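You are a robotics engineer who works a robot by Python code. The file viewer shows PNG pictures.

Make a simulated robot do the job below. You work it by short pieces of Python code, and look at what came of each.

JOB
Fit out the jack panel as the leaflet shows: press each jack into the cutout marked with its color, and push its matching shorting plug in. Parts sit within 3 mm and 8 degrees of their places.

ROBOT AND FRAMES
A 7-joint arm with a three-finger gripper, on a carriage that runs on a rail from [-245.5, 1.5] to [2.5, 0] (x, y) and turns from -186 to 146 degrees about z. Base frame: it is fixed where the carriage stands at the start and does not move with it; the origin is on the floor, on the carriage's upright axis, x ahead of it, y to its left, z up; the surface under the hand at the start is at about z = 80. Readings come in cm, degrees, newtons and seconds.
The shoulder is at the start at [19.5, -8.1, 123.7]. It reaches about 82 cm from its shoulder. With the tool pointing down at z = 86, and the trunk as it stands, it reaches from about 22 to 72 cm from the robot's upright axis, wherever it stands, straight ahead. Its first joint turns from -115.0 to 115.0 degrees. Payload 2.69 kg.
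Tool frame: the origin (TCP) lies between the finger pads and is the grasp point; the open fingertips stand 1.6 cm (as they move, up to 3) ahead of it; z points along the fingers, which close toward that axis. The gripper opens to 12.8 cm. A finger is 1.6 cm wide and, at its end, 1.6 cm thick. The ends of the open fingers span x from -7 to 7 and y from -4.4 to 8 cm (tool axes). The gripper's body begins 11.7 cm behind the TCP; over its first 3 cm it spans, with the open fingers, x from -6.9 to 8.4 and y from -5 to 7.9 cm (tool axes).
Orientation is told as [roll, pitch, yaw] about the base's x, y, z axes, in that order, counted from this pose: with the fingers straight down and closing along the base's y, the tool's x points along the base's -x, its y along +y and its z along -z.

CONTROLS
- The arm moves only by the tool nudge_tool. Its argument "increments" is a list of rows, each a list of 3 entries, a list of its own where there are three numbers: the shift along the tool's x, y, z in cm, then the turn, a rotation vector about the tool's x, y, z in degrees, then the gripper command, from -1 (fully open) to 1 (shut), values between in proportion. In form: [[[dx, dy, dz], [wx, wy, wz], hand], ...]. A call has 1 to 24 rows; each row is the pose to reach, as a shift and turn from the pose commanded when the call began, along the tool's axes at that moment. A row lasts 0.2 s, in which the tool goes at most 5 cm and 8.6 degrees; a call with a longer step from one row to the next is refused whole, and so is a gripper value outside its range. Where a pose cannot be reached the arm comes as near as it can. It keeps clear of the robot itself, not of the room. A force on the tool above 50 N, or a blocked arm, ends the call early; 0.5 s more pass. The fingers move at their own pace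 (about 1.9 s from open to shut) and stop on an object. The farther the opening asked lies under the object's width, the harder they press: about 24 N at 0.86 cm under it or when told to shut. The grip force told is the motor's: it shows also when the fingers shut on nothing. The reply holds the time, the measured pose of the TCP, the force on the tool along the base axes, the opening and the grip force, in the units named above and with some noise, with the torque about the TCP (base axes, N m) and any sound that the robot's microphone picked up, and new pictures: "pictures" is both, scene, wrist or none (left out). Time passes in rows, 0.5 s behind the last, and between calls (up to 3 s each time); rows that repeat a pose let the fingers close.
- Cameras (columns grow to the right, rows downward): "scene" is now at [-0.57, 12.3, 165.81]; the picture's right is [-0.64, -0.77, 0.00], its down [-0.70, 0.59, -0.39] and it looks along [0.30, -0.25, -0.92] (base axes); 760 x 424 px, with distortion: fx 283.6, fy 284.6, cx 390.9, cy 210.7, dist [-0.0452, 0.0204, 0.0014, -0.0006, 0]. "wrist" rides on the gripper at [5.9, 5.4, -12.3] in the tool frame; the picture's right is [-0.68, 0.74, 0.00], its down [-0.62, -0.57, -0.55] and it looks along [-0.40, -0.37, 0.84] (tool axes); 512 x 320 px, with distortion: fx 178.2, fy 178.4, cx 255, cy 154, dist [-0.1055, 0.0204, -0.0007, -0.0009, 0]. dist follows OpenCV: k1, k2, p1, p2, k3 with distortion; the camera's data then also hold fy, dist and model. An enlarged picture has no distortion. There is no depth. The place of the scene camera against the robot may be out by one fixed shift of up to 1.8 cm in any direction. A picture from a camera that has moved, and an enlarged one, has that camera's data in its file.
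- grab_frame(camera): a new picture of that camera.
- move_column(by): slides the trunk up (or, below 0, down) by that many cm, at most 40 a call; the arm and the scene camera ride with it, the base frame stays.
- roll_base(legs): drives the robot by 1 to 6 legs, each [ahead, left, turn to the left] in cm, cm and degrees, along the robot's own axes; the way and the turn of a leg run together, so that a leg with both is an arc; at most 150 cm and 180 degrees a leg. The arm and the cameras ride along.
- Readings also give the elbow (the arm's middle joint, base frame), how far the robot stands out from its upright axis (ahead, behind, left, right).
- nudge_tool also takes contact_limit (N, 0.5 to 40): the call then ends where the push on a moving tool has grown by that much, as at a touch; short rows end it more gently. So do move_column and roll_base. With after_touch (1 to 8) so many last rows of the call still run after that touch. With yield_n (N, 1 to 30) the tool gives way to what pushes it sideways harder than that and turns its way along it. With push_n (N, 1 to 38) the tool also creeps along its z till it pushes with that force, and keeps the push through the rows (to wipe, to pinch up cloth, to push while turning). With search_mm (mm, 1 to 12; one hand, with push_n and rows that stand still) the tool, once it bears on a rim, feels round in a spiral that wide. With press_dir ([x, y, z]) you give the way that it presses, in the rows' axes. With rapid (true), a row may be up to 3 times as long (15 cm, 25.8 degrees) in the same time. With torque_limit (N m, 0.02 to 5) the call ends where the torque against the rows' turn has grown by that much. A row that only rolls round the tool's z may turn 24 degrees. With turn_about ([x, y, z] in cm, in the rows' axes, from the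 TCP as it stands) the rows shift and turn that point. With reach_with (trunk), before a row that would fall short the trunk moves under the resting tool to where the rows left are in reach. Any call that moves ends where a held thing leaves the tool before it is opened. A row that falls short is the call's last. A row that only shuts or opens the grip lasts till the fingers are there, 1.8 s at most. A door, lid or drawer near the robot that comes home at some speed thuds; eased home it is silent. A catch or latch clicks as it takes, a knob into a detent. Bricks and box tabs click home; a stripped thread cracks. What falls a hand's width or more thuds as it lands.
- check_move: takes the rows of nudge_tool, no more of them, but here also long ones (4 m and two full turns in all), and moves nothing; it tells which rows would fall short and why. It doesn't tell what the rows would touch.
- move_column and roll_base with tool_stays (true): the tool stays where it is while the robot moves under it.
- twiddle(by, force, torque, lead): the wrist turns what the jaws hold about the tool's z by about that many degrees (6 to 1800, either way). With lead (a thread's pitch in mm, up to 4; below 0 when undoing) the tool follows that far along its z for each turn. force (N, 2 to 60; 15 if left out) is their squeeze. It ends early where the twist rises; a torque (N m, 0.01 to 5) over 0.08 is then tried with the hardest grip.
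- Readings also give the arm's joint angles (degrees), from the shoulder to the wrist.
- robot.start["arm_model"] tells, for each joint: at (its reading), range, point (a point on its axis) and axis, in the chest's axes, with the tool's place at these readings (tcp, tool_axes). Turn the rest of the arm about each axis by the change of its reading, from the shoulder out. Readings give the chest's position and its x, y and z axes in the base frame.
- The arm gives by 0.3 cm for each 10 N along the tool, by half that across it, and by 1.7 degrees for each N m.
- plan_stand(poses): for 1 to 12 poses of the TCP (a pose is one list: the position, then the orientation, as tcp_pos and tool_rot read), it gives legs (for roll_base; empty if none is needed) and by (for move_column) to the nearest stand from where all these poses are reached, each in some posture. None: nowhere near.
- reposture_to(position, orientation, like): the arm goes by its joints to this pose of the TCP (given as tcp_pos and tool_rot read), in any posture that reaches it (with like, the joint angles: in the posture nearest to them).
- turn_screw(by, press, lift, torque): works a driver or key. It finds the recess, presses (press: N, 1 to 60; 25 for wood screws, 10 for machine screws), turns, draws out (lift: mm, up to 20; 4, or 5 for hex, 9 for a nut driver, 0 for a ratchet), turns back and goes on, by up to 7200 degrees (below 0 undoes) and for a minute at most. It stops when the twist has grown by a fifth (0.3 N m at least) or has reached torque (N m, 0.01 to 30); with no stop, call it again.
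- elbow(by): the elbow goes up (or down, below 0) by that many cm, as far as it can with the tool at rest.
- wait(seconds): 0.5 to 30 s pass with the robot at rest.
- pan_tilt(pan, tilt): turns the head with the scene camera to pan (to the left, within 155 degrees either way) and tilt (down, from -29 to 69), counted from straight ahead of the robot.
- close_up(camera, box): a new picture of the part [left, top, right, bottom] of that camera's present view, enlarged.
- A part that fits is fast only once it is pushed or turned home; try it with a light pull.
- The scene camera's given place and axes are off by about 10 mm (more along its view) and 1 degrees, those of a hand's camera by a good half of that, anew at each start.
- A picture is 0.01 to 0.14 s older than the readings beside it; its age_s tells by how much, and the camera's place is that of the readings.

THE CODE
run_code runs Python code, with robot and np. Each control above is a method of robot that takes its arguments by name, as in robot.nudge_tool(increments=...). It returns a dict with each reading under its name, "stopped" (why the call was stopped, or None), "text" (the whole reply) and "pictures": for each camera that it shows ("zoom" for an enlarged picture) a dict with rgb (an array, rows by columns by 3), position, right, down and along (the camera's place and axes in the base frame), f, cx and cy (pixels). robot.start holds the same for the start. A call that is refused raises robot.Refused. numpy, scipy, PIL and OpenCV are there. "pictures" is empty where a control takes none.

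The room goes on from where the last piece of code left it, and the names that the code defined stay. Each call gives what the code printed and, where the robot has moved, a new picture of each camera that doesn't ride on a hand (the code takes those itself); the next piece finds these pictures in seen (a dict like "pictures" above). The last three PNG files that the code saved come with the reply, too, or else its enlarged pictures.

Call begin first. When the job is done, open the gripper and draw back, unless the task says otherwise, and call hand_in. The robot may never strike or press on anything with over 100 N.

Request:
begin()

```text
The code runs in /workdir/runs/start0.
t: 0.0
tcp_pos: [41.71, -29.23, 111.16]
tool_rot: [0.0, 0.1, 0.1]
ft_force: [-0.3, 0.0, -0.1]
ft_torque: [0.0, -0.01, -0.01]
grip_width: 12.79
grip_force: 0.0
joint angles: [31.0, 12.5, 16.0, 116.8, -14.6, 55.1, -58.2]
elbow: [27.36, -16.02, 152.09]
trunk travel left (down, up): [-87.4, 11.6]
robot x, y, heading: [0.11, -0.18, 0.1]
stands out: [49.8, 266.6, 22.8, 35.0]
chest position: [-0.01, 0.06, 125.75]
chest axes: [[1.0, 0.0, 0.0], [0.0, 1.0, 0.0], [0.0, 0.0, 1.0]]
head pan, tilt: [-40.1, 67.1]
at 0 s; pictures: scene
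```

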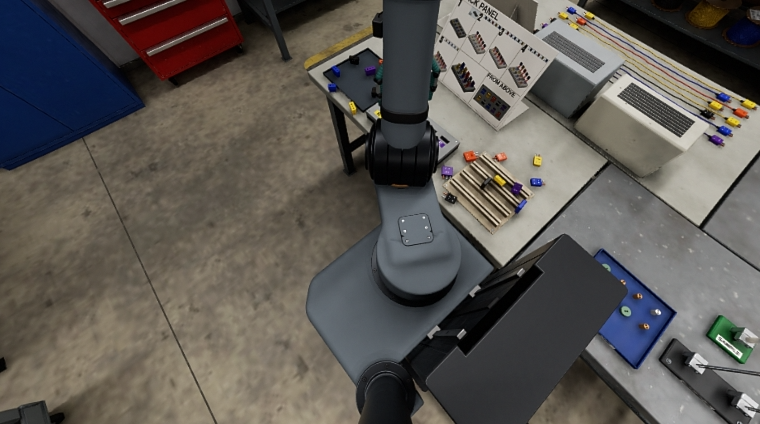

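```python
import json
print({k:(v if k!='pictures' else None) for k,v in robot.start.items()})
r=robot.grab_frame(camera='wrist')
print(r['text'])
from PIL import Image
Image.fromarray(r['pictures']['wrist']['rgb']).resize((1024,640),Image.LANCZOS).save('w.png')
r=robot.close_up(camera='scene',box=[420,0,570,135])
print(r['text']);print(r['pictures']['zoom']['rgb'].shape)
Image.fromarray(r['pictures']['zoom']['rgb']).save('z1.png')
r=robot.close_up(camera='scene',box=[410,120,570,240])
Image.fromarray(r['pictures']['zoom']['rgb']).save('z2.png')
```

```text
{'stopped': None, 'text': 't: 0.0\ntcp_pos: [41.71, -29.23, 111.16]\ntool_rot: [0.0, 0.1, 0.1]\nft_force: [-0.3, 0.0, -0.1]\nft_torque: [0.0, -0.01, -0.01]\ngrip_width: 12.79\ngrip_force: 0.0\njoint angles: [31.0, 12.5, 16.0, 116.8, -14.6, 55.1, -58.2]\nelbow: [27.36, -16.02, 152.09]\ntrunk travel left (down, up): [-87.4, 11.6]\nrobot x, y, heading: [0.11, -0.18, 0.1]\nstands out: [49.8, 266.6, 22.8, 35.0]\nchest position: [-0.01, 0.06, 125.75]\nchest axes: [[1.0, 0.0, 0.0], [0.0, 1.0, 0.0], [0.0, 0.0, 1.0]]\nhead pan, tilt: [-40.1, 67.1]', 't': 0.0, 'tcp_pos': [41.71, -29.23, 111.16], 'tool_rot': [0.0, 0.1, 0.1], 'ft_force': [-0.3, 0.0, -0.1], 'ft_torque': [0.0, -0.01, -0.01], 'grip_width': 12.79, 'grip_force': 0.0, 'joint angles': [31.0, 12.5, 16.0, 116.8, -14.6, 55.1, -58.2], 'elbow': [27.36, -16.02, 152.09], 'trunk travel left (down, up)': [-87.4, 11.6], 'robot x, y, heading': [0.11, -0.18, 0.1], 'stands out': [49.8, 266.6, 22.8, 35.0], 'chest position': [-0.01, 0.06, 125.75], 'chest axes': [[1.0, 0.0, 0.0], [0.0, 1.0, 0.0], [0.0, 0.0, 1.0]], 'head pan, tilt': [-40.1, 67.1], 'pictures': None, 'arm_model': {'at': [31.03, 12.52, 15.98, 116.78, -14.63, 55.13, -58.18], 'range': [[-112.0, 112.0], [-135.0, 135.0], [-18.0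, 155.0], [2.0, 147.0], [-164.0, 164.0], [-164.0, 164.0], [-172.0, 172.0]], 'point': [[6.0, 0.0, -10.0], [19.45, -8.09, -2.0], [19.45, -8.09, 0.0], [27.63, -15.87, 26.64], [33.33, -21.28, 24.16], [41.76, -29.3, 13.4], [41.76, -29.3, 6.4]], 'axis': [[0.0, 0.0, -1.0], [0.0, 0.0, -1.0], [0.689, 0.7248, 0.0], [0.689, 0.7248, 0.0], [0.5321, -0.5059, -0.6789], [0.7358, 0.4566, -0.5002], [-0.0001, 0.0, -1.0]], 'slides': [False, False, False, False, False, False, False], 'tcp': [41.76, -29.3, -14.6], 'tool_axes': [[-1.0, 0.0, 0.0001], [0.0, 1.0, 0.0], [-0.0001, 0.0, -1.0]]}}
taken
3.00 times; it has an f, cx and cy of its own
(422, 760, 3)
at 0 s; pictures: w.png, z1.png, z2.png
```

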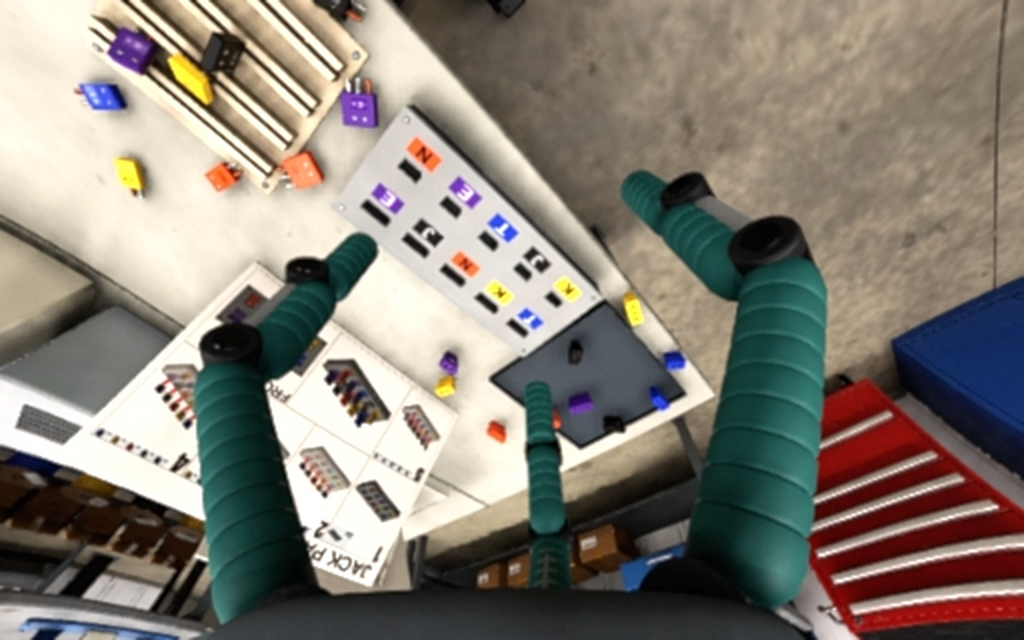

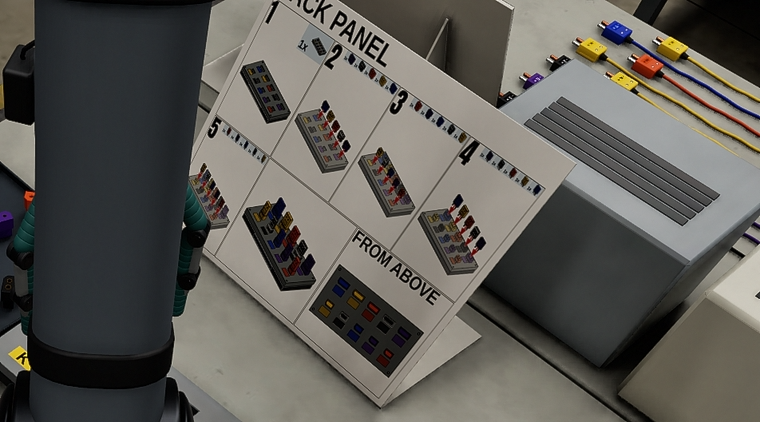

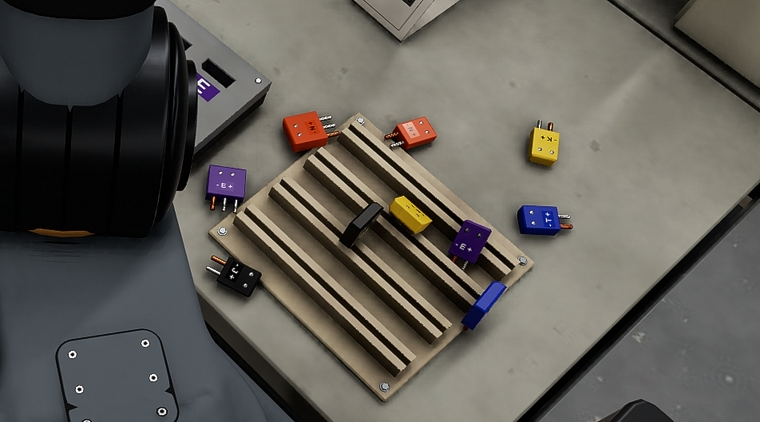

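```python
def zoom(cam,box,name):
    r=robot.close_up(camera=cam,box=box)
    p=r['pictures']['zoom']
    Image.fromarray(p['rgb']).save(name)
    return p
p=zoom('scene',[450,0,530,50],'z1.png')
p=zoom('scene',[440,50,540,130],'z2.png')
p=zoom('scene',[490,30,560,90],'z3.png')
print({k:v for k,v in p.items() if k!='rgb'})
```

```text
{'position': array([ -0.57,  12.3 , 165.81]), 'right': array([-0.6436, -0.7654,  0.    ]), 'down': array([-0.7048,  0.5927, -0.3897]), 'along': array([ 0.2983, -0.2508, -0.9209]), 'f': 1895.5, 'cx': -536.5, 'cy': 1237.2, 'age_s': 0.034}
at 0 s; pictures: z1.png, z2.png, z3.png
```

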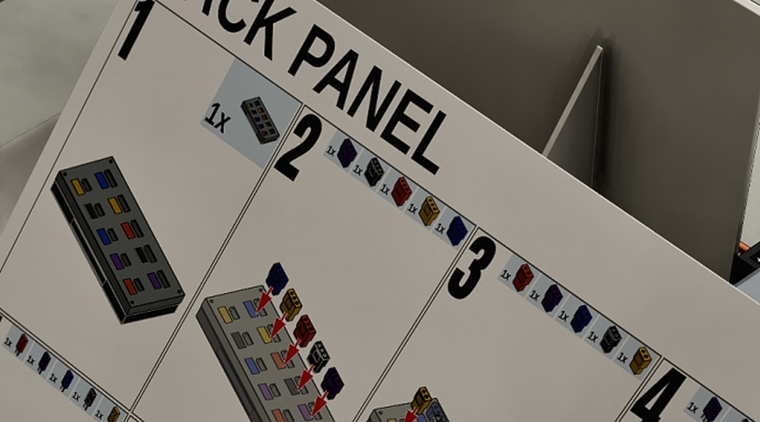

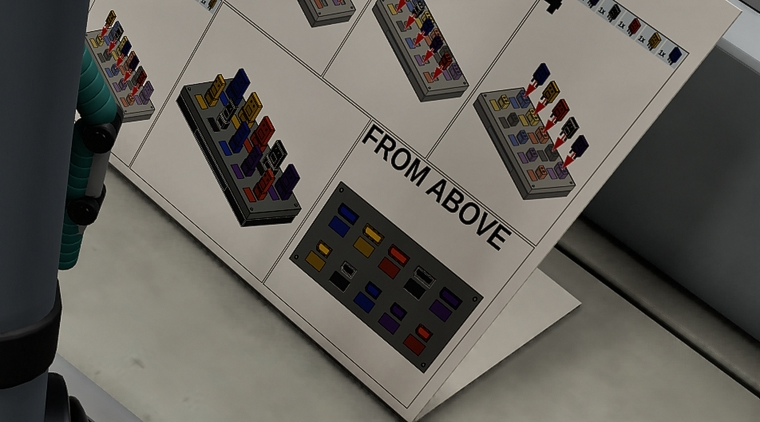

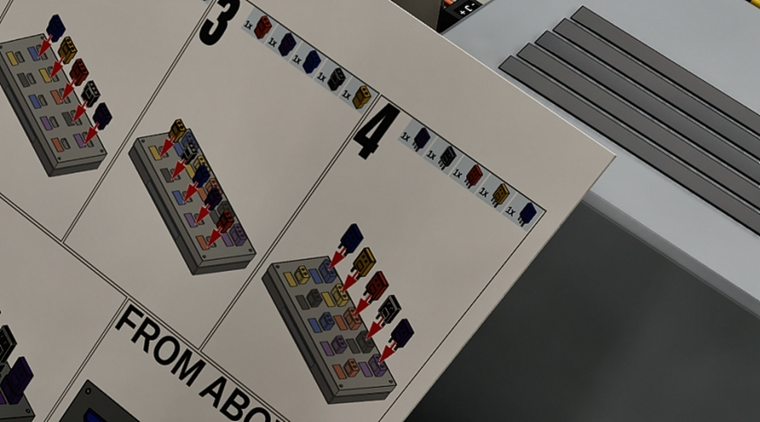

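```python
lib = r'''
import numpy as np, cv2, pickle, os
from PIL import Image, ImageDraw
from scipy.spatial.transform import Rotation as Rot
np.set_printoptions(precision=3,suppress=True,linewidth=160)
R0=np.diag([-1.,1,-1])
def rpy2R(rpy): return Rot.from_euler('xyz',rpy,degrees=True).as_matrix()@R0
def R2rpy(R): return Rot.from_matrix(R@R0).as_euler('xyz',degrees=True)
def rv(v): return Rot.from_rotvec(np.array(v,float),degrees=True).as_matrix()
def Rz(a): return rv([0,0,a])
def Ry(a): return rv([0,a,0])
def Rx(a): return rv([a,0,0])
def R2v(R): return Rot.from_matrix(R).as_rotvec(degrees=True)
def A(*x): return np.array(x,float)
def unit(v): v=np.array(v,float); return v/np.linalg.norm(v)
'''
open('lib0.py','w').write(lib); exec(lib)
for i in range(5):
    r=robot.wait(seconds=0.5); print(r['tcp_pos'],r['tool_rot'],r['ft_force'],r['joint angles'])
r=robot.grab_frame(camera='wrist'); print({k:v for k,v in r['pictures']['wrist'].items() if k!='rgb'}); print(r.keys())
p=zoom('wrist',[160,45,310,185],'z1.png');print({k:v for k,v in p.items() if k!='rgb'},p['rgb'].shape)
p=zoom('wrist',[205,135,365,235],'z2.png')
p=zoom('wrist',[30,0,200,105],'z3.png')
```

```text
[41.7, -29.24, 111.16] [0.0, 0.1, 0.1] [0.3, -0.3, -0.2] [31.0, 12.5, 16.0, 116.8, -14.6, 55.1, -58.2]
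[41.71, -29.23, 111.16] [0.0, 0.1, 0.1] [-0.1, 0.1, 0.0] [31.0, 12.5, 16.0, 116.8, -14.6, 55.1, -58.2]
[41.71, -29.23, 111.16] [0.0, 0.1, 0.1] [-0.7, 0.9, 0.1] [31.0, 12.5, 16.0, 116.8, -14.6, 55.1, -58.2]
[41.71, -29.23, 111.16] [0.0, 0.1, 0.1] [0.4, 0.2, -0.3] [31.0, 12.5, 16.0, 116.8, -14.6, 55.1, -58.2]
[41.71, -29.23, 111.16] [0.0, 0.1, 0.1] [-0.3, -1.0, 0.2] [31.0, 12.5, 16.0, 116.8, -14.6, 55.1, -58.2]
{'position': array([ 35.78, -23.96, 123.47]), 'right': array([ 0.677,  0.736, -0.   ]), 'down': array([ 0.616, -0.566,  0.548]), 'along': array([ 0.404, -0.371, -0.836]), 'f': 178.2, 'cx': 255.0, 'cy': 154.0, 'fy': 178.4, 'dist': array([-0.105,  0.02 , -0.001, -0.001,  0.   ]), 'model': 'radial', 'age_s': 0.027}
dict_keys(['stopped', 'text', 'taken', 'pictures'])
{'position': array([ 35.78, -23.96, 123.47]), 'right': array([ 0.677,  0.736, -0.   ]), 'down': array([ 0.616, -0.566,  0.548]), 'along': array([ 0.404, -0.371, -0.836]), 'f': 384.2, 'cx': 303.0, 'cy': 250.8, 'age_s': 0.027} (320, 512, 3)
at 3 s; pictures: scene, z1.png, z2.png, z3.png
```

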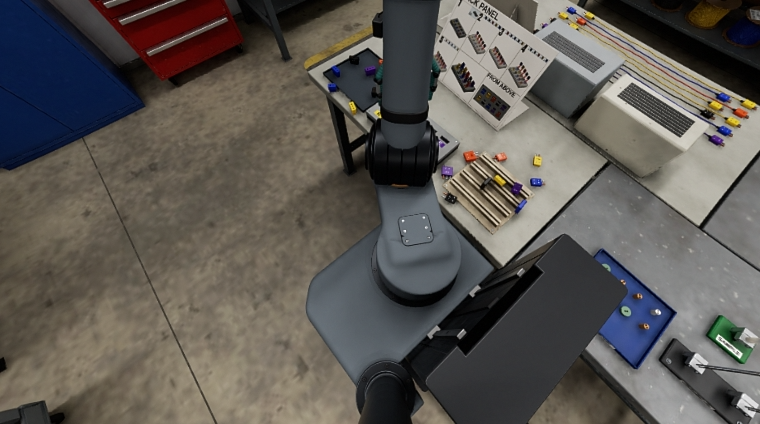

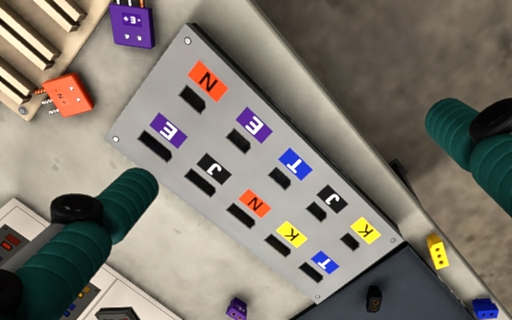

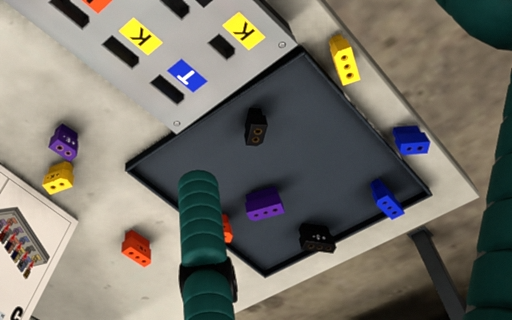

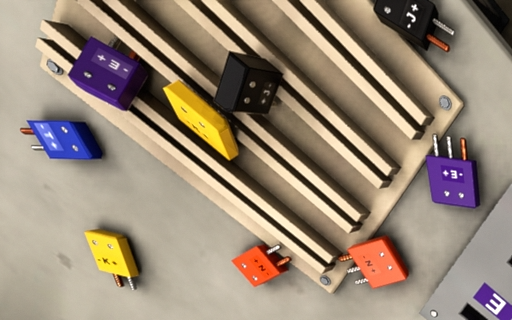

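```python
lib = r'''
class S: pass
if 'st' not in globals():
    st=S(); st.r=robot.start; st.grip=-1.0; st.shots={}; st.log=[]
def upd(r):
    if 'tcp_pos' in r: st.r=r
    return r
def cur(): return np.array(st.r['tcp_pos'],float), rpy2R(st.r['tool_rot'])
def brief(r=None):
    r=r or st.r
    print('t',r['t'],'p',r['tcp_pos'],'rot',r['tool_rot'],'F',r['ft_force'],'T',r['ft_torque'],'w',r['grip_width'],'gf',r['grip_force'],'q',r['joint angles'],'STOP:' ,r['stopped'])
    for l in r['text'].split('\n'):
        if not l.split(':')[0] in ('t','tcp_pos','tool_rot','ft_force','ft_torque','grip_width','grip_force','joint angles','elbow','trunk travel left (down, up)','robot x, y, heading','stands out','chest position','chest axes','head pan, tilt'): print('   >>',l)
def rows_to(p,R,g,step=3.0,astep=7.0,p0=None,Rs=None):
    if p0 is None: p0,Rs=cur()
    d=Rs.T@(np.array(p,float)-p0); w=R2v(Rs.T@R)
    n=int(max(1,np.ceil(np.linalg.norm(d)/step),np.ceil(np.linalg.norm(w)/astep)))
    return [[list(map(float,d*(i+1)/n)),list(map(float,w*(i+1)/n)),float(g)] for i in range(n)]
def check(p,R):
    p0,Rs=cur()
    r=robot.check_move(increments=rows_to(p,R,st.grip,step=8,astep=15))
    return r['text']
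def move(p=None,R=None,g=None,step=3.0,astep=7.0,hold=0,quiet=True,**kw):
    p0,Rs=cur()
    if p is None: p=p0
    if R is None: R=Rs
    if g is not None: st.grip=g
    p=np.array(p,float)
    for it in range(8):
        rows=rows_to(p,R,st.grip,step,astep)
        last=len(rows)+hold<=24
        rows=(rows+[rows[-1]]*hold) if last else rows[:min(24,len(rows)-1)]
        r=upd(robot.nudge_tool(increments=rows,**kw))
        if r['stopped'] or last: break
    pe,Re=cur()
    e=np.linalg.norm(pe-p); ea=np.linalg.norm(R2v(Re.T@R))
    if not quiet or r['stopped'] or e>0.3 or ea>1.5:
        brief(r); print('   err',pe-p,round(ea,2))
    return r
def grip(g,n=1):
    st.grip=g
    return upd(robot.nudge_tool(increments=[[[0,0,0],[0,0,0],float(g)]]*n))
def g4w(w): return float(np.clip(1-2*w/12.8,-1,1))
def shot(name,cam='wrist',box=None,save=None,scale=1):
    if box is None:
        r=robot.grab_frame(camera=cam); p=r['pictures'][cam]
    else:
        r=robot.close_up(camera=cam,box=[float(b) for b in box]); p=r['pictures']['zoom']
    p=dict(p); p['cam']=cam; p['tp'],p['tR']=cur(); p['gw']=st.r['grip_width']
    st.shots[name]=p
    if save:
        im=Image.fromarray(p['rgb'])
        if scale!=1: im=im.resize((int(im.width*scale),int(im.height*scale)),Image.LANCZOS)
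        im.save(save)
    return p
def camRt(p):
    return np.array([p['right'],p['down'],p['along']],float).T, np.array(p['position'],float)
def Kd(p):
    K=np.array([[p['f'],0,p['cx']],[0,p.get('fy',p['f']),p['cy']],[0,0,1.]])
    return K,np.array(p.get('dist',np.zeros(5)),float)
def ray(p,uv):
    K,d=Kd(p); Rc,c=camRt(p)
    n=cv2.undistortPointsIter(np.array(uv,float).reshape(-1,1,2),K,d,None,None,(3,50,1e-9)).reshape(-1,2)
    v=np.c_[n,np.ones(len(n))]@Rc.T
    return c,v/np.linalg.norm(v,axis=1,keepdims=True)
def onz(p,uv,z):
    c,v=ray(p,uv); return (c+v*((z-c[2])/v[:,2])[:,None]).squeeze()
def proj(p,X):
    K,d=Kd(p); Rc,c=camRt(p)
    Y=(np.array(X,float).reshape(-1,3)-c)@Rc
    return cv2.projectPoints(Y,np.zeros(3),np.zeros(3),K,d)[0].reshape(-1,2)
def tri(obs):
    M=np.zeros((3,3)); b=np.zeros(3)
    for p,uv in obs:
        c,v=ray(p,uv); v=v[0]; P=np.eye(3)-np.outer(v,v); M+=P; b+=P@c
    X=np.linalg.solve(M,b)
    return X,[np.round(proj(p,X)[0]-uv,1) for p,uv in obs]
'''
open('lib1.py','w').write(lib); exec(lib)
upd(robot.wait(seconds=0.5))
p=shot('w0')
for n,uv in dict(p1=(406,120),p2=(341,207),p3=(520,351),p4=(592,297),r1=(357,56),r2=(266,186),r3=(96,48),tab=(712,396),lf=(258,262),lf2=(458,410),m1=(490,379),m2=(583,447),m3=(684,396),m4=(606,302)).items():
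    print(n,onz(p,np.array(uv)/2,80),onz(p,np.array(uv)/2,82.5))
s=seen['scene']
for n,uv in dict(r1=(447,186),r2=(486,156),r3=(529,196),r4=(493,230),lf=(497,131),lftop=(560,50),box1=(566,116),box2=(638,177),edge=(500,262)).items():
    print(n,onz(s,uv,80),onz(s,uv,100))
```

```text
p1 [ 30.503 -34.857  80.   ] [ 30.807 -34.23   82.5  ]
p2 [ 31.106 -48.669  80.   ] [ 31.374 -47.248  82.5  ]
p3 [ 63.831 -47.623  80.   ] [ 62.218 -46.262  82.5  ]
p4 [ 63.35  -33.311  80.   ] [ 61.764 -32.774  82.5  ]
r1 [ 22.781 -33.732  80.   ] [ 23.528 -33.17   82.5  ]
r2 [ 22.681 -53.407  80.   ] [ 23.434 -51.714  82.5  ]
r3 [  1.645 -53.52   80.   ] [  3.608 -51.82   82.5  ]
tab [ 95.998 -29.07   80.   ] [ 92.534 -28.776  82.5  ]
lf [ 26.962 -64.237  80.   ] [ 27.469 -61.92   82.5  ]
lf2 [ 66.682 -65.253  80.   ] [ 64.905 -62.878  82.5  ]
m1 [ 65.006 -55.441  80.   ] [ 63.325 -53.63   82.5  ]
m2 [ 91.396 -55.108  80.   ] [ 88.197 -53.317  82.5  ]
m3 [ 92.124 -32.961  80.   ] [ 88.884 -32.443  82.5  ]
m4 [ 65.442 -32.289  80.   ] [ 63.736 -31.81   82.5  ]
r1 [ 21.877 -31.644  80.   ] [ 16.645 -21.402 100.   ]
r2 [ 21.504 -51.072  80.   ] [ 16.359 -36.302 100.   ]
r3 [  1.192 -50.48   80.   ] [  0.781 -35.848 100.   ]
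r4 [  0.986 -31.878  80.   ] [  0.624 -21.581 100.   ]
lf [ 26.385 -62.672  80.   ] [ 20.103 -45.198 100.   ]
lftop [  38.119 -118.867   80.   ] [ 29.102 -88.295 100.   ]
box1 [ 13.858 -89.427  80.   ] [ 10.495 -65.717 100.   ]
box2 [-19.3   -86.726  80.   ] [-14.935 -63.646 100.   ]
edge [ -7.415 -25.784  80.   ] [ -5.819 -16.907 100.   ]
at 3 s; pictures: scene
```

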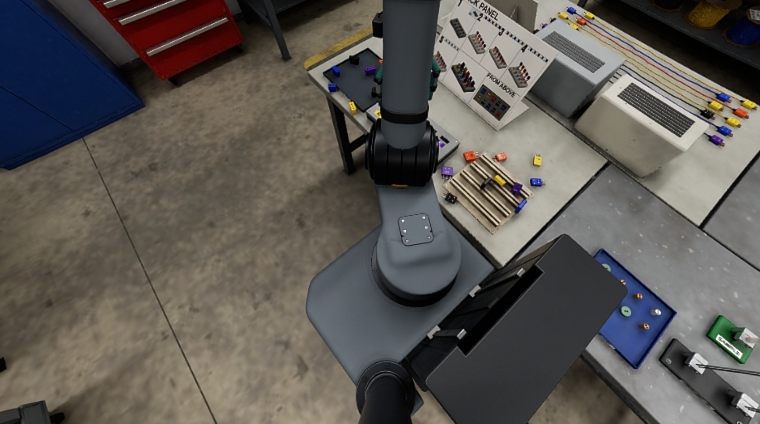

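```python
for P in [(55,-35,105),(60,-38,100),(65,-38,90),(70,-38,90),(83,-27,84)]:
    print(P,check(P,R0))
    try:
        print(robot.plan_stand(poses=[list(P)+[0,0,0]])['text'])
    except Exception as e: print(e)
```

```text
(55, -35, 105) every row is in reach
legs: [[2.21, -0.01, 0.0]]
by: 0.0
(60, -38, 100) every row is in reach
legs: [[2.21, -0.01, 0.0]]
by: 0.0
(65, -38, 90) would fall short: row 5 (row 5: the arm is stretched; short by 3.1 cm and 0.0 degrees; no clear posture reaches the last pose from here; it does with the tool turned by [0.0, -15.0, 0.0] degrees about the base axes; with reach_with the robot looks for a place from which the rows are in reach)
legs: None
by: None
(70, -38, 90) would fall short: row 4, 5 (row 4: the arm is stretched; short by 0.8 cm and 0.0 degrees; no clear posture reaches the last pose from here; it does with the tool turned by [0.0, -30.0, 0.0] degrees about the base axes; with reach_with the robot looks for a place from which the rows are in reach)
legs: None
by: None
(83, -27, 84) would fall short: row 5, 6, 7 (row 5: the arm is stretched; short by 3.8 cm and 0.0 degrees; no clear posture reaches the last pose from here; with reach_with the robot looks for a place from which the rows are in reach)
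legs: None
by: None
at 3 s; pictures: scene
```

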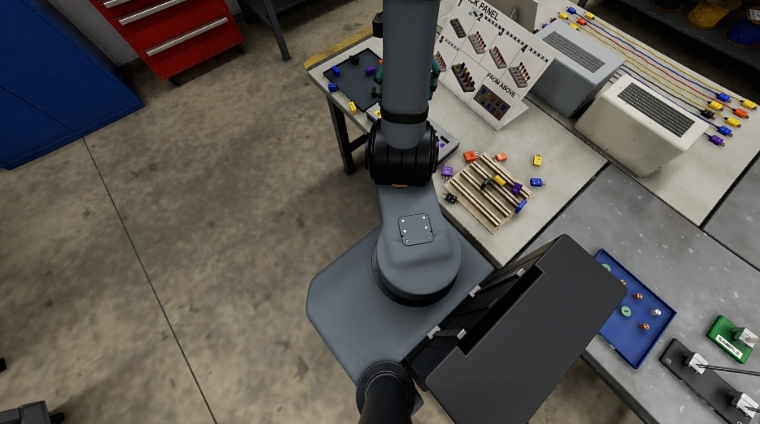

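```python
move([56,-35,105],R0,quiet=False)
p=shot('w1',save='w.png',scale=2)
```

```text
t 4.9 p [56.03, -35.12, 104.98] rot [0.0, 0.2, 0.1] F [0.0, 0.0, 0.4] T [0.01, -0.05, -0.02] w 12.79 gf 0.1 q [30.7, 5.9, 48.5, 73.0, -18.9, 68.8, -55.4] STOP: None
   >> joints allow a turn about the tool's z of: [240.0, -120.0]
   err [ 0.03 -0.12 -0.02] 0.22
at 5 s; pictures: scene, w.png
```

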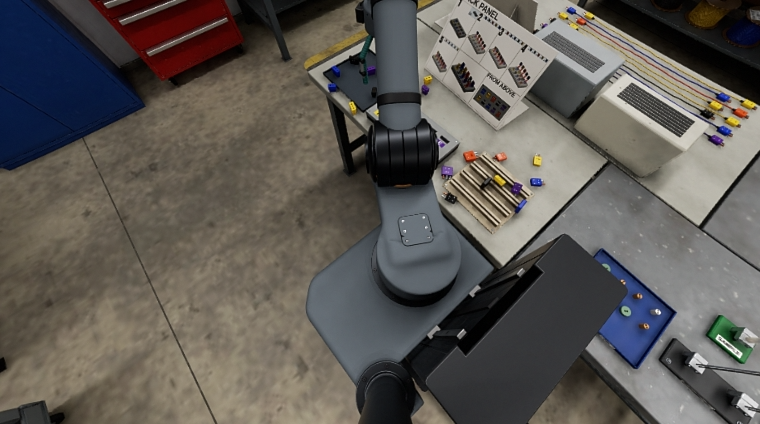

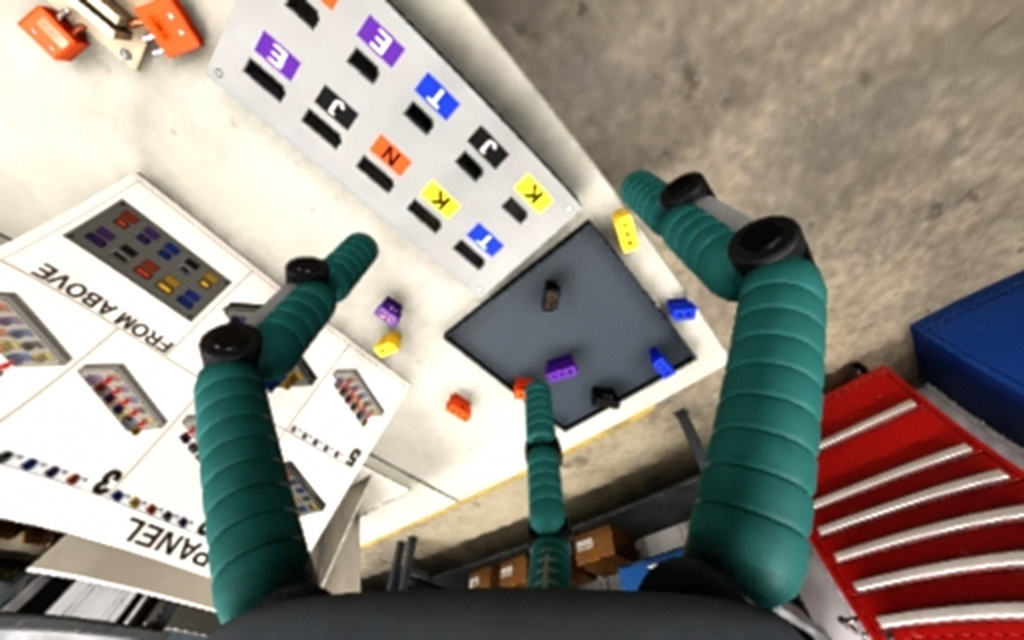

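```python
a=st.shots['w0'];b=st.shots['w1'];s=seen['scene']
pts=dict(p2=((341,207),(219,73)),p3=((520,351),(479,289)),p4=((592,297),(569,209)),m1=((490,379),(444,333)),m2=((583,447),(565,429)),m3=((684,396),(695,356)),m4=((606,302),(588,222)),tab=((712,396),(727,356)),lf=((258,262),(138,173)),lf2=((458,410),(410,384)),
 blue2=((675,361),(682,310)),y3=((633,310),(625,232)),k2=((576,353),(551,297)),pu3=((581,404),(561,369)),k3=((614,425),(605,398)),b3=((659,400),(661,364)),o3=((497,432),(459,407)),y2=((445,387),(387,345)),pu2=((449,363),(389,310)))
for n,(u,v) in pts.items():
    print(n,*tri([(a,np.array(u)/2-.25),(b,np.array(v)/2-.25)]))
print(tri([(s,np.array([332,87.])),(b,np.array([682,310])/2)]))
print(tri([(s,np.array([353,107.])),(b,np.array([625,232])/2)]))
```

```text
p2 [ 31.285 -47.314  82.496] [array([-0.2,  0.2]), array([ 0.3, -0.2])]
p3 [ 62.765 -46.679  81.461] [array([ 0.3, -0.2]), array([-0.4,  0.3])]
p4 [ 62.356 -33.02   81.385] [array([-0.,  0.]), array([0., 0.])]
m1 [ 64.895 -55.434  79.948] [array([ 0., -0.]), array([-0. ,  0.1])]
m2 [ 90.764 -55.082  80.43 ] [array([-0.5,  0.5]), array([ 0.5, -0.6])]
m3 [ 88.166 -32.31   82.984] [array([0.2, 0.1]), array([-0.3, -0.1])]
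m4 [ 65.593 -32.451  79.545] [array([-0.3,  0.1]), array([ 0.4, -0.1])]
tab [ 92.236 -28.881  82.43 ] [array([-0.5, -0.2]), array([0.6, 0.2])]
lf [ 26.699 -65.09   79.226] [array([-0.3,  0.3]), array([ 0.4, -0.3])]
lf2 [ 69.188 -69.022  76.579] [array([-0.5,  0.9]), array([ 0.7, -1.1])]
blue2 [ 83.305 -30.236  79.685] [array([0., 0.]), array([-0.1, -0. ])]
y3 [ 68.832 -30.04   80.513] [array([-0.1,  0. ]), array([ 0.1, -0. ])]
k2 [ 70.12  -41.441  79.946] [array([-0.3,  0.1]), array([ 0.4, -0.2])]
pu3 [ 79.957 -47.667  80.447] [array([-0.2,  0.1]), array([ 0.3, -0.2])]
k3 [ 89.716 -46.735  79.964] [array([-0.,  0.]), array([ 0., -0.])]
b3 [ 89.188 -36.815  80.27 ] [array([-0.1,  0. ]), array([ 0.1, -0. ])]
o3 [ 76.101 -64.636  79.776] [array([-0.1,  0.1]), array([ 0.1, -0.2])]
y2 [ 60.858 -62.331  80.32 ] [array([-0.1,  0.2]), array([ 0.2, -0.2])]
pu2 [ 57.634 -57.614  80.304] [array([-0.,  0.]), array([ 0., -0.])]
(array([ 88.617, -30.157,  74.891]), [array([1.1, 1.3]), array([1.7, 1.7])])
(array([ 71.447, -29.557,  77.467]), [array([2.3, 1.2]), array([4. , 1.5])])
at 5 s; pictures: none, as the robot has not moved
```

```python
ims=[]
for g in [-0.3,0.3,0.7,1.0]:
    r=grip(g); print(g,r['grip_width'],r['grip_force'])
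    p=shot('g%.1f'%g); ims.append(p['rgb'])
Image.fromarray(np.vstack([np.hstack(ims[:2]),np.hstack(ims[2:])])).resize((1536,960),Image.LANCZOS).save('w.png')
p=shot('gz',box=[195,90,315,190],save='z1.png',scale=2)
```

```text
-0.3 8.38 0.0
0.3 4.45 0.2
0.7 1.97 0.0
1.0 0.24 23.9
at 8 s; pictures: scene, w.png, z1.png
```

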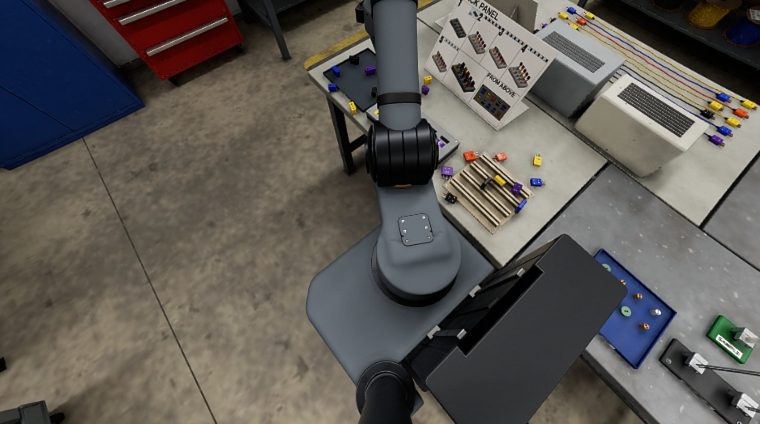

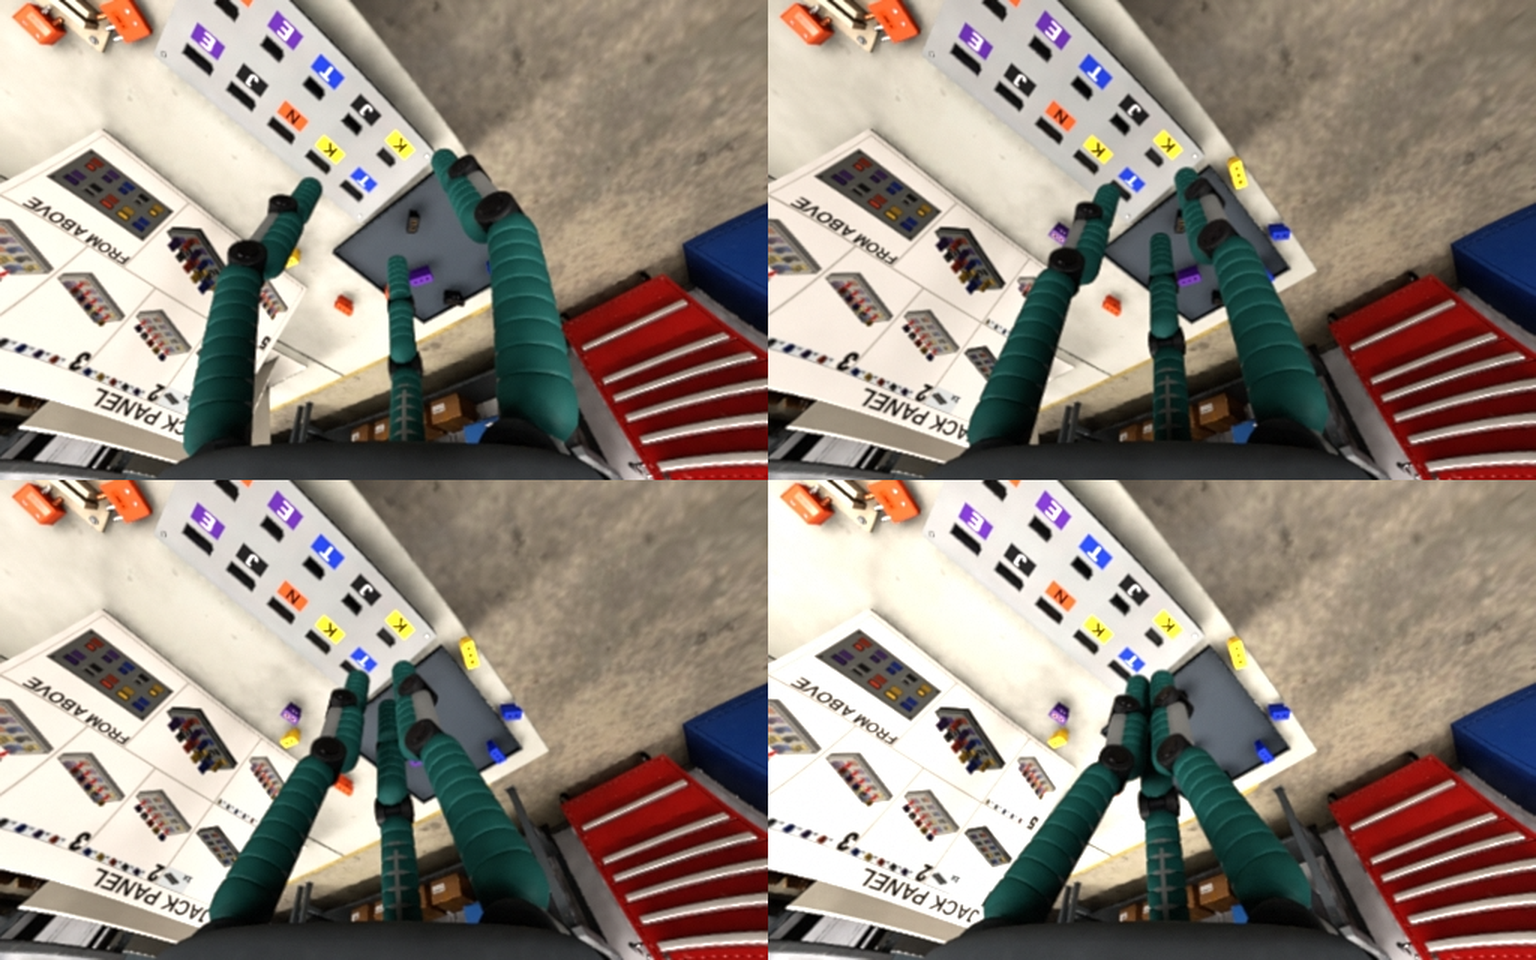

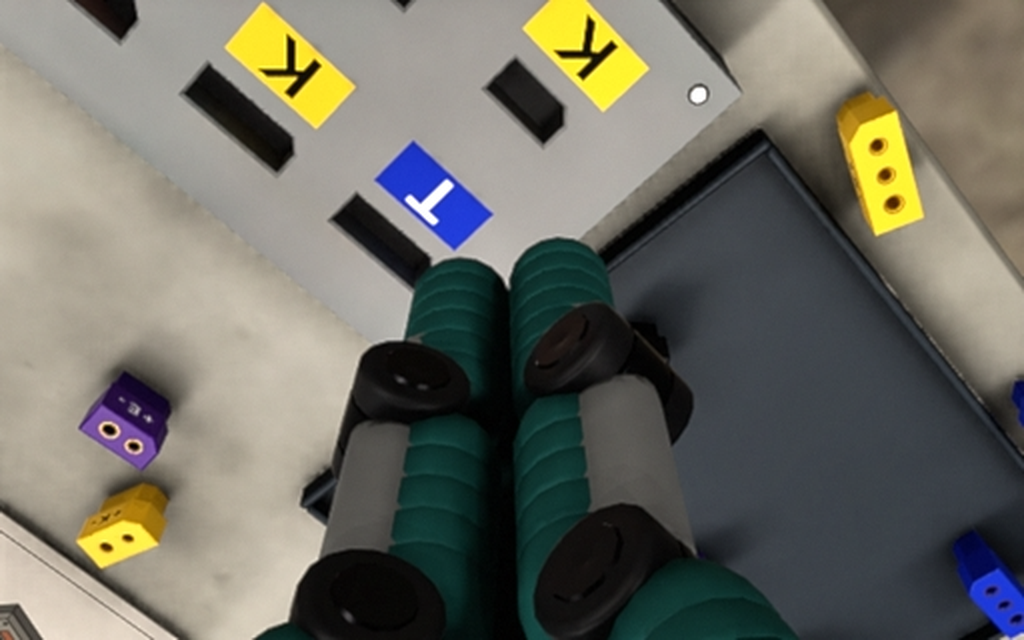

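```python
grip(-1)
p=shot('tr1',box=[265,130,365,225],save='z1.png',scale=2)
p=shot('tr2',box=[175,135,275,220],save='z2.png',scale=2)
r=upd(robot.pan_tilt(pan=-50,tilt=45)); Image.fromarray(r['pictures']['scene']['rgb']).resize((1520,848),Image.LANCZOS).save('s.png')
```

```text
at 12 s; pictures: scene, z1.png, z2.png, s.png
```

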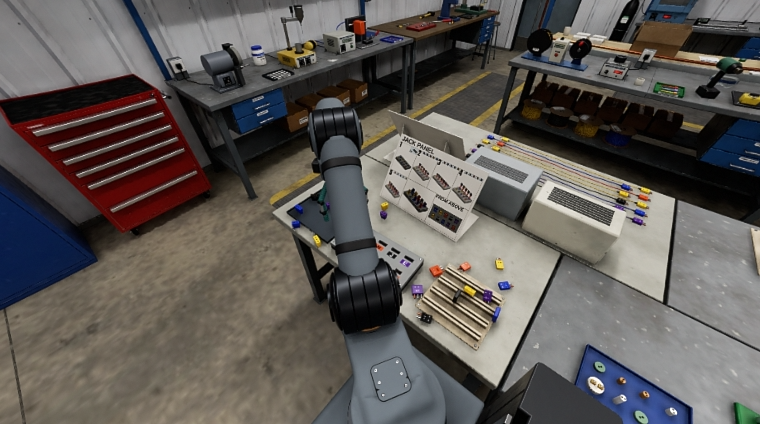

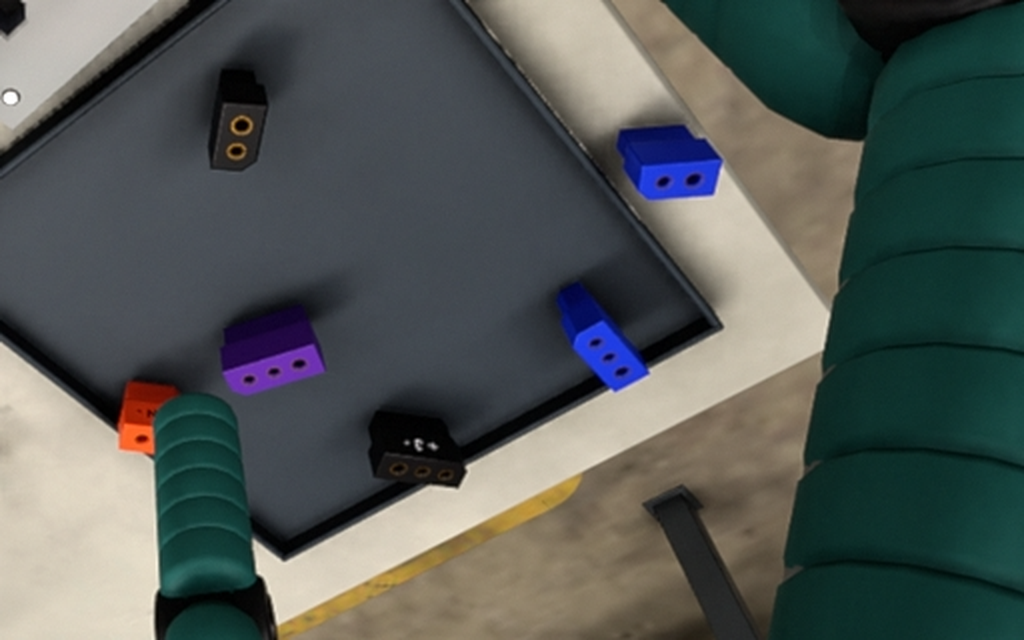

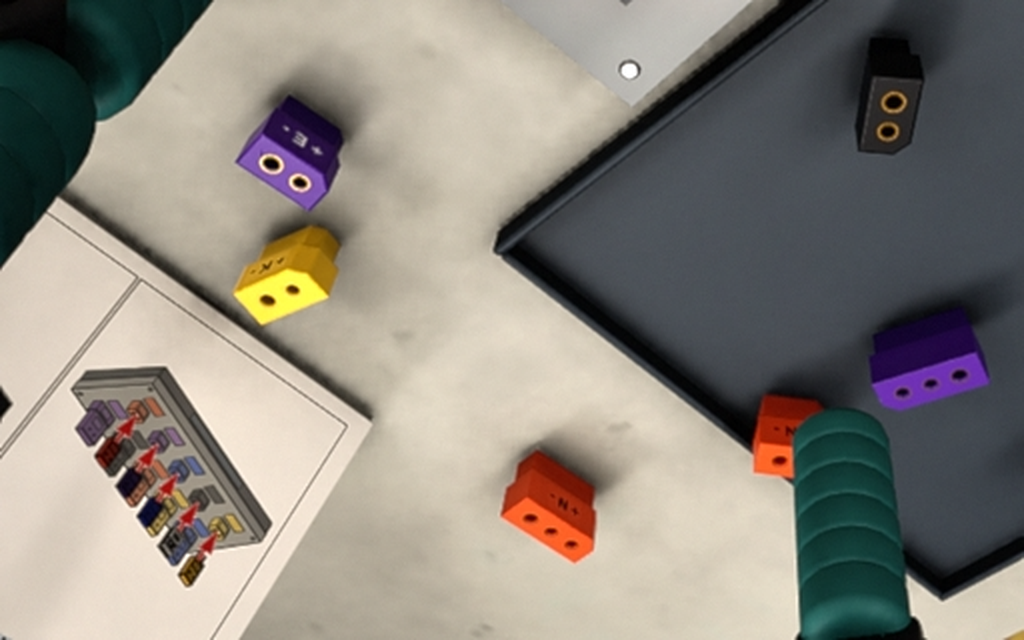

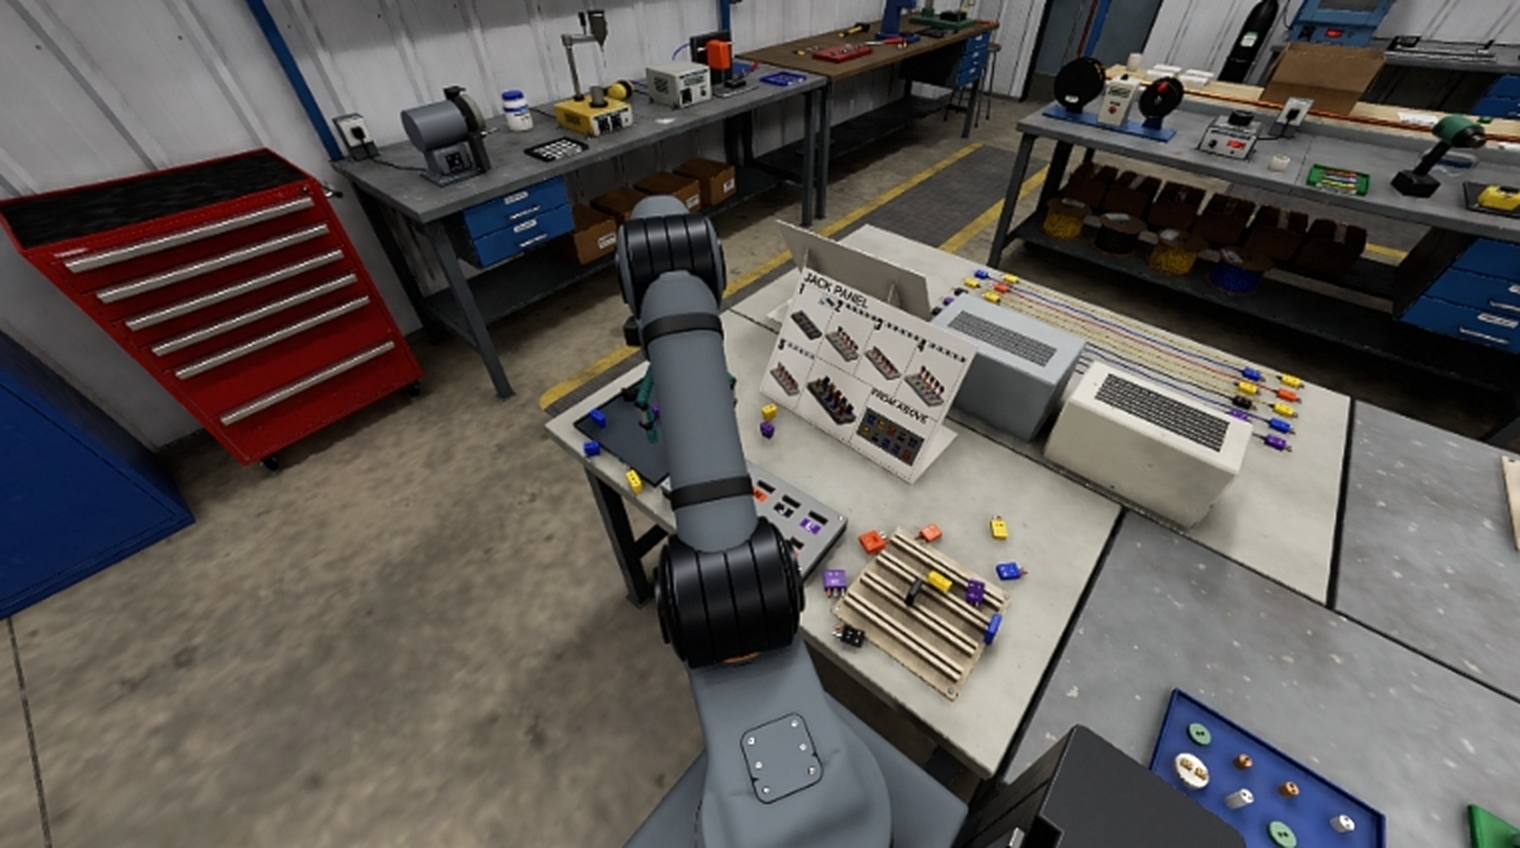

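```python
move([45,-35,105],R0)
r=upd(robot.roll_base(legs=[[2.4,0,0]])); print(r['text'])
def zshot(name,X,half,save=None,scale=1,cam='wrist'):
    # enlarged view around world point X, half = half height in source px
    p=shot('_',cam=cam); u,v=proj(p,X)[0]
    W,H=p['rgb'].shape[1],p['rgb'].shape[0]
    hw=half*W/H
    l=np.clip(u-hw,0,W-2*hw); t=np.clip(v-half,0,H-2*half)
    return shot(name,cam=cam,box=[l,t,l+2*hw,t+2*half],save=save,scale=scale)
p=zshot('c0',[47,-40,82],70,save='z1.png',scale=2)
print({k:v for k,v in p.items() if k!='rgb'})
```

```text
t: 14.3
tcp_pos: [47.13, -34.88, 105.06]
tool_rot: [-0.1, -0.3, 0.1]
ft_force: [-0.1, 0.3, -0.3]
ft_torque: [0.01, -0.05, 0.0]
grip_width: 12.76
grip_force: 0.1
joint angles: [33.0, 12.6, 33.0, 105.0, -12.6, 48.6, -58.5]
elbow: [34.38, -21.79, 148.05]
trunk travel left (down, up): [-87.4, 11.6]
robot x, y, heading: [2.5, 0.03, 0.0]
stands out: [52.9, 268.8, 23.7, 40.5]
chest position: [2.05, 0.03, 125.78]
chest axes: [[1.0, 0.0, 0.0008], [0.0, 1.0, -0.0001], [-0.0008, 0.0001, 1.0]]
head pan, tilt: [-50.0, 44.9]
{'position': array([ 41.26, -29.48, 117.33]), 'right': array([0.675, 0.737, 0.002]), 'down': array([ 0.613, -0.563,  0.554]), 'along': array([ 0.409, -0.373, -0.833]), 'f': 371.2, 'cx': 302.9, 'cy': 276.1, 'age_s': 0.03, 'cam': 'wrist', 'tp': array([ 47.13, -34.88, 105.06]), 'tR': array([[-1.   , -0.002,  0.005],
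       [-0.002,  1.   , -0.002],
       [-0.005, -0.002, -1.   ]]), 'gw': 12.76}
at 14 s; pictures: scene, z1.png
```

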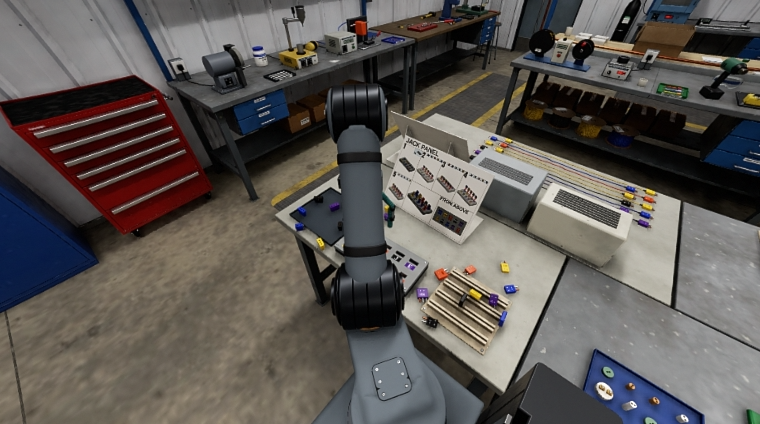

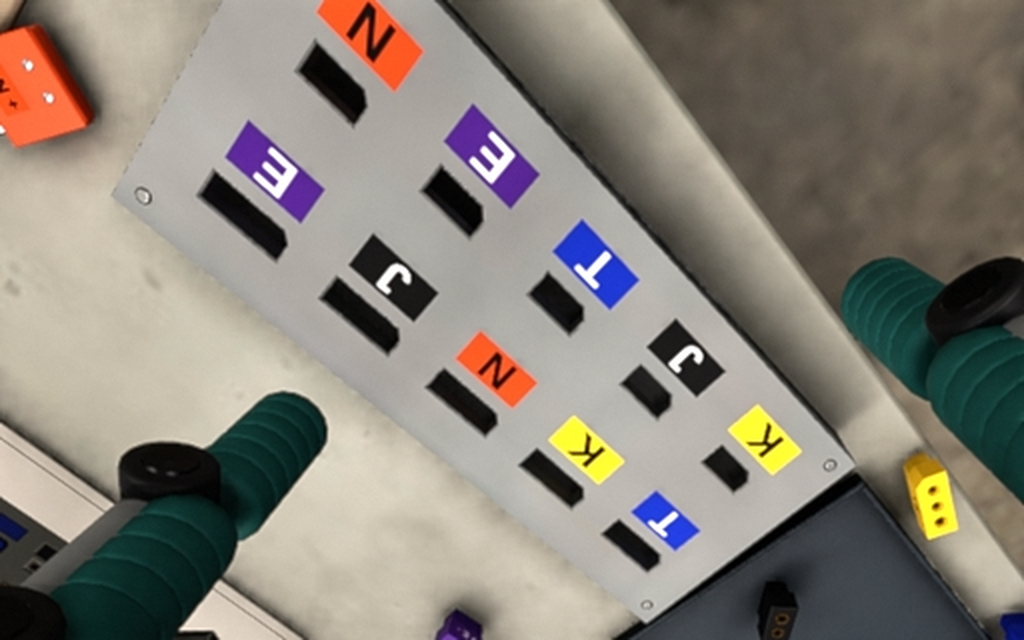

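```python
C=A(46.5,-39,82)
def Rt(yaw,tx=0,ty=0): return rv([tx,ty,0])@Rz(yaw)@R0
views=[((44,-38,101),0,0,0),((46,-38,101),45,0,0),((46,-38,101),90,0,0),((47,-38,101),135,0,0),((47,-38,108),135,0,15),((47,-36,100),90,-15,0),((42,-38,100),45,0,-15),((48,-38,98),0,0,20),((47,-38,101),-45,0,0),((47,-38,101),-90,0,0),((47,-35,104),-90,-20,0),((44,-38,108),-45,0,-10),((47,-38,96),0,0,0)]
k=1
for P,yaw,tx,ty in views:
    R=Rt(yaw,tx,ty); t=check(P,R)
    if 'every row' not in t: print(P,yaw,t); continue
    move(P,R,hold=2)
    zshot('c%d'%k,C,75); print(k,st.r['tcp_pos'],st.r['tool_rot'],st.r['joint angles']); k+=1
ims=[st.shots['c%d'%i]['rgb'] for i in range(k)]
def mosaic(ims,nc,name,scale=1):
    ims=list(ims)
    while len(ims)%nc: ims.append(np.zeros_like(ims[0]))
    M=np.vstack([np.hstack(ims[i:i+nc]) for i in range(0,len(ims),nc)])
    im=Image.fromarray(M)
    if scale!=1: im=im.resize((int(im.width*scale),int(im.height*scale)),Image.LANCZOS)
    im.save(name)
mosaic(ims,4,'m.png',0.75)
```

```text
t 15.4 p [44.22, -38.07, 100.8] rot [-0.1, -0.3, 0.1] F [-0.2, 0.0, 0.0] T [-0.01, 0.01, 0.01] w 12.76 gf 0.1 q [36.5, 14.6, 38.7, 106.5, -10.0, 40.1, -61.7] STOP: None
   >> mean force: [-0.42, -0.46, -0.64]
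   >> joints allow a turn about the tool's z of: [250.0, -120.0]
   err [ 0.22 -0.07 -0.2 ] 0.33
1 [44.22, -38.07, 100.8] [-0.1, -0.3, 0.1] [36.5, 14.6, 38.7, 106.5, -10.0, 40.1, -61.7]
2 [45.91, -37.89, 101.02] [0.2, 0.2, 45.0] [41.7, 4.8, 39.8, 103.1, -11.6, 43.3, -102.4]
3 [46.04, -38.05, 101.0] [0.1, 0.0, 89.8] [47.7, -3.5, 39.9, 102.9, -11.3, 43.2, -145.1]
(47, -38, 101) 135 would fall short: row 4 (row 4: joint 7 at its end (1 is at the shoulder); short by 0.2 cm and 8.0 degrees; another posture of the arm reaches the last pose; with reach_with the robot looks for a place from which the rows are in reach)
(47, -38, 108) 135 would fall short: row 3, 4 (row 3: joint 7 at its end (1 is at the shoulder); short by 0.6 cm and 4.0 degrees; another posture of the arm reaches the last pose; with reach_with the robot looks for a place from which the rows are in reach)
4 [46.88, -35.95, 100.16] [-0.2, 14.8, 89.8] [34.8, 2.8, 35.8, 119.6, -43.4, 22.0, -97.7]
5 [42.0, -38.18, 99.98] [-10.9, -10.3, 46.1] [63.6, -13.0, 34.5, 123.8, 39.0, 19.0, -142.3]
6 [48.07, -37.99, 98.01] [0.2, 19.9, 0.0] [34.6, 3.9, 60.6, 70.2, -35.3, 77.8, -53.3]
7 [47.01, -37.87, 100.92] [-0.3, 0.1, -45.2] [30.3, 19.5, 41.9, 98.9, -12.4, 45.7, -16.2]
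8 [47.02, -38.12, 101.03] [0.0, 0.0, -89.6] [24.5, 27.5, 42.9, 96.4, -12.4, 47.5, 25.2]
9 [47.05, -34.91, 104.03] [0.1, -20.1, -90.1] [0.6, 47.0, 32.8, 114.2, -44.2, 25.6, 69.8]
10 [43.95, -37.99, 108.05] [7.5, -7.2, -45.5] [43.7, 10.8, 24.6, 113.3, 3.1, 43.1, -31.7]
11 [46.8, -38.1, 95.87] [-0.1, 0.3, -0.1] [42.6, 2.4, 48.3, 101.3, -9.6, 35.3, -53.5]
at 35 s; pictures: scene, m.png
```

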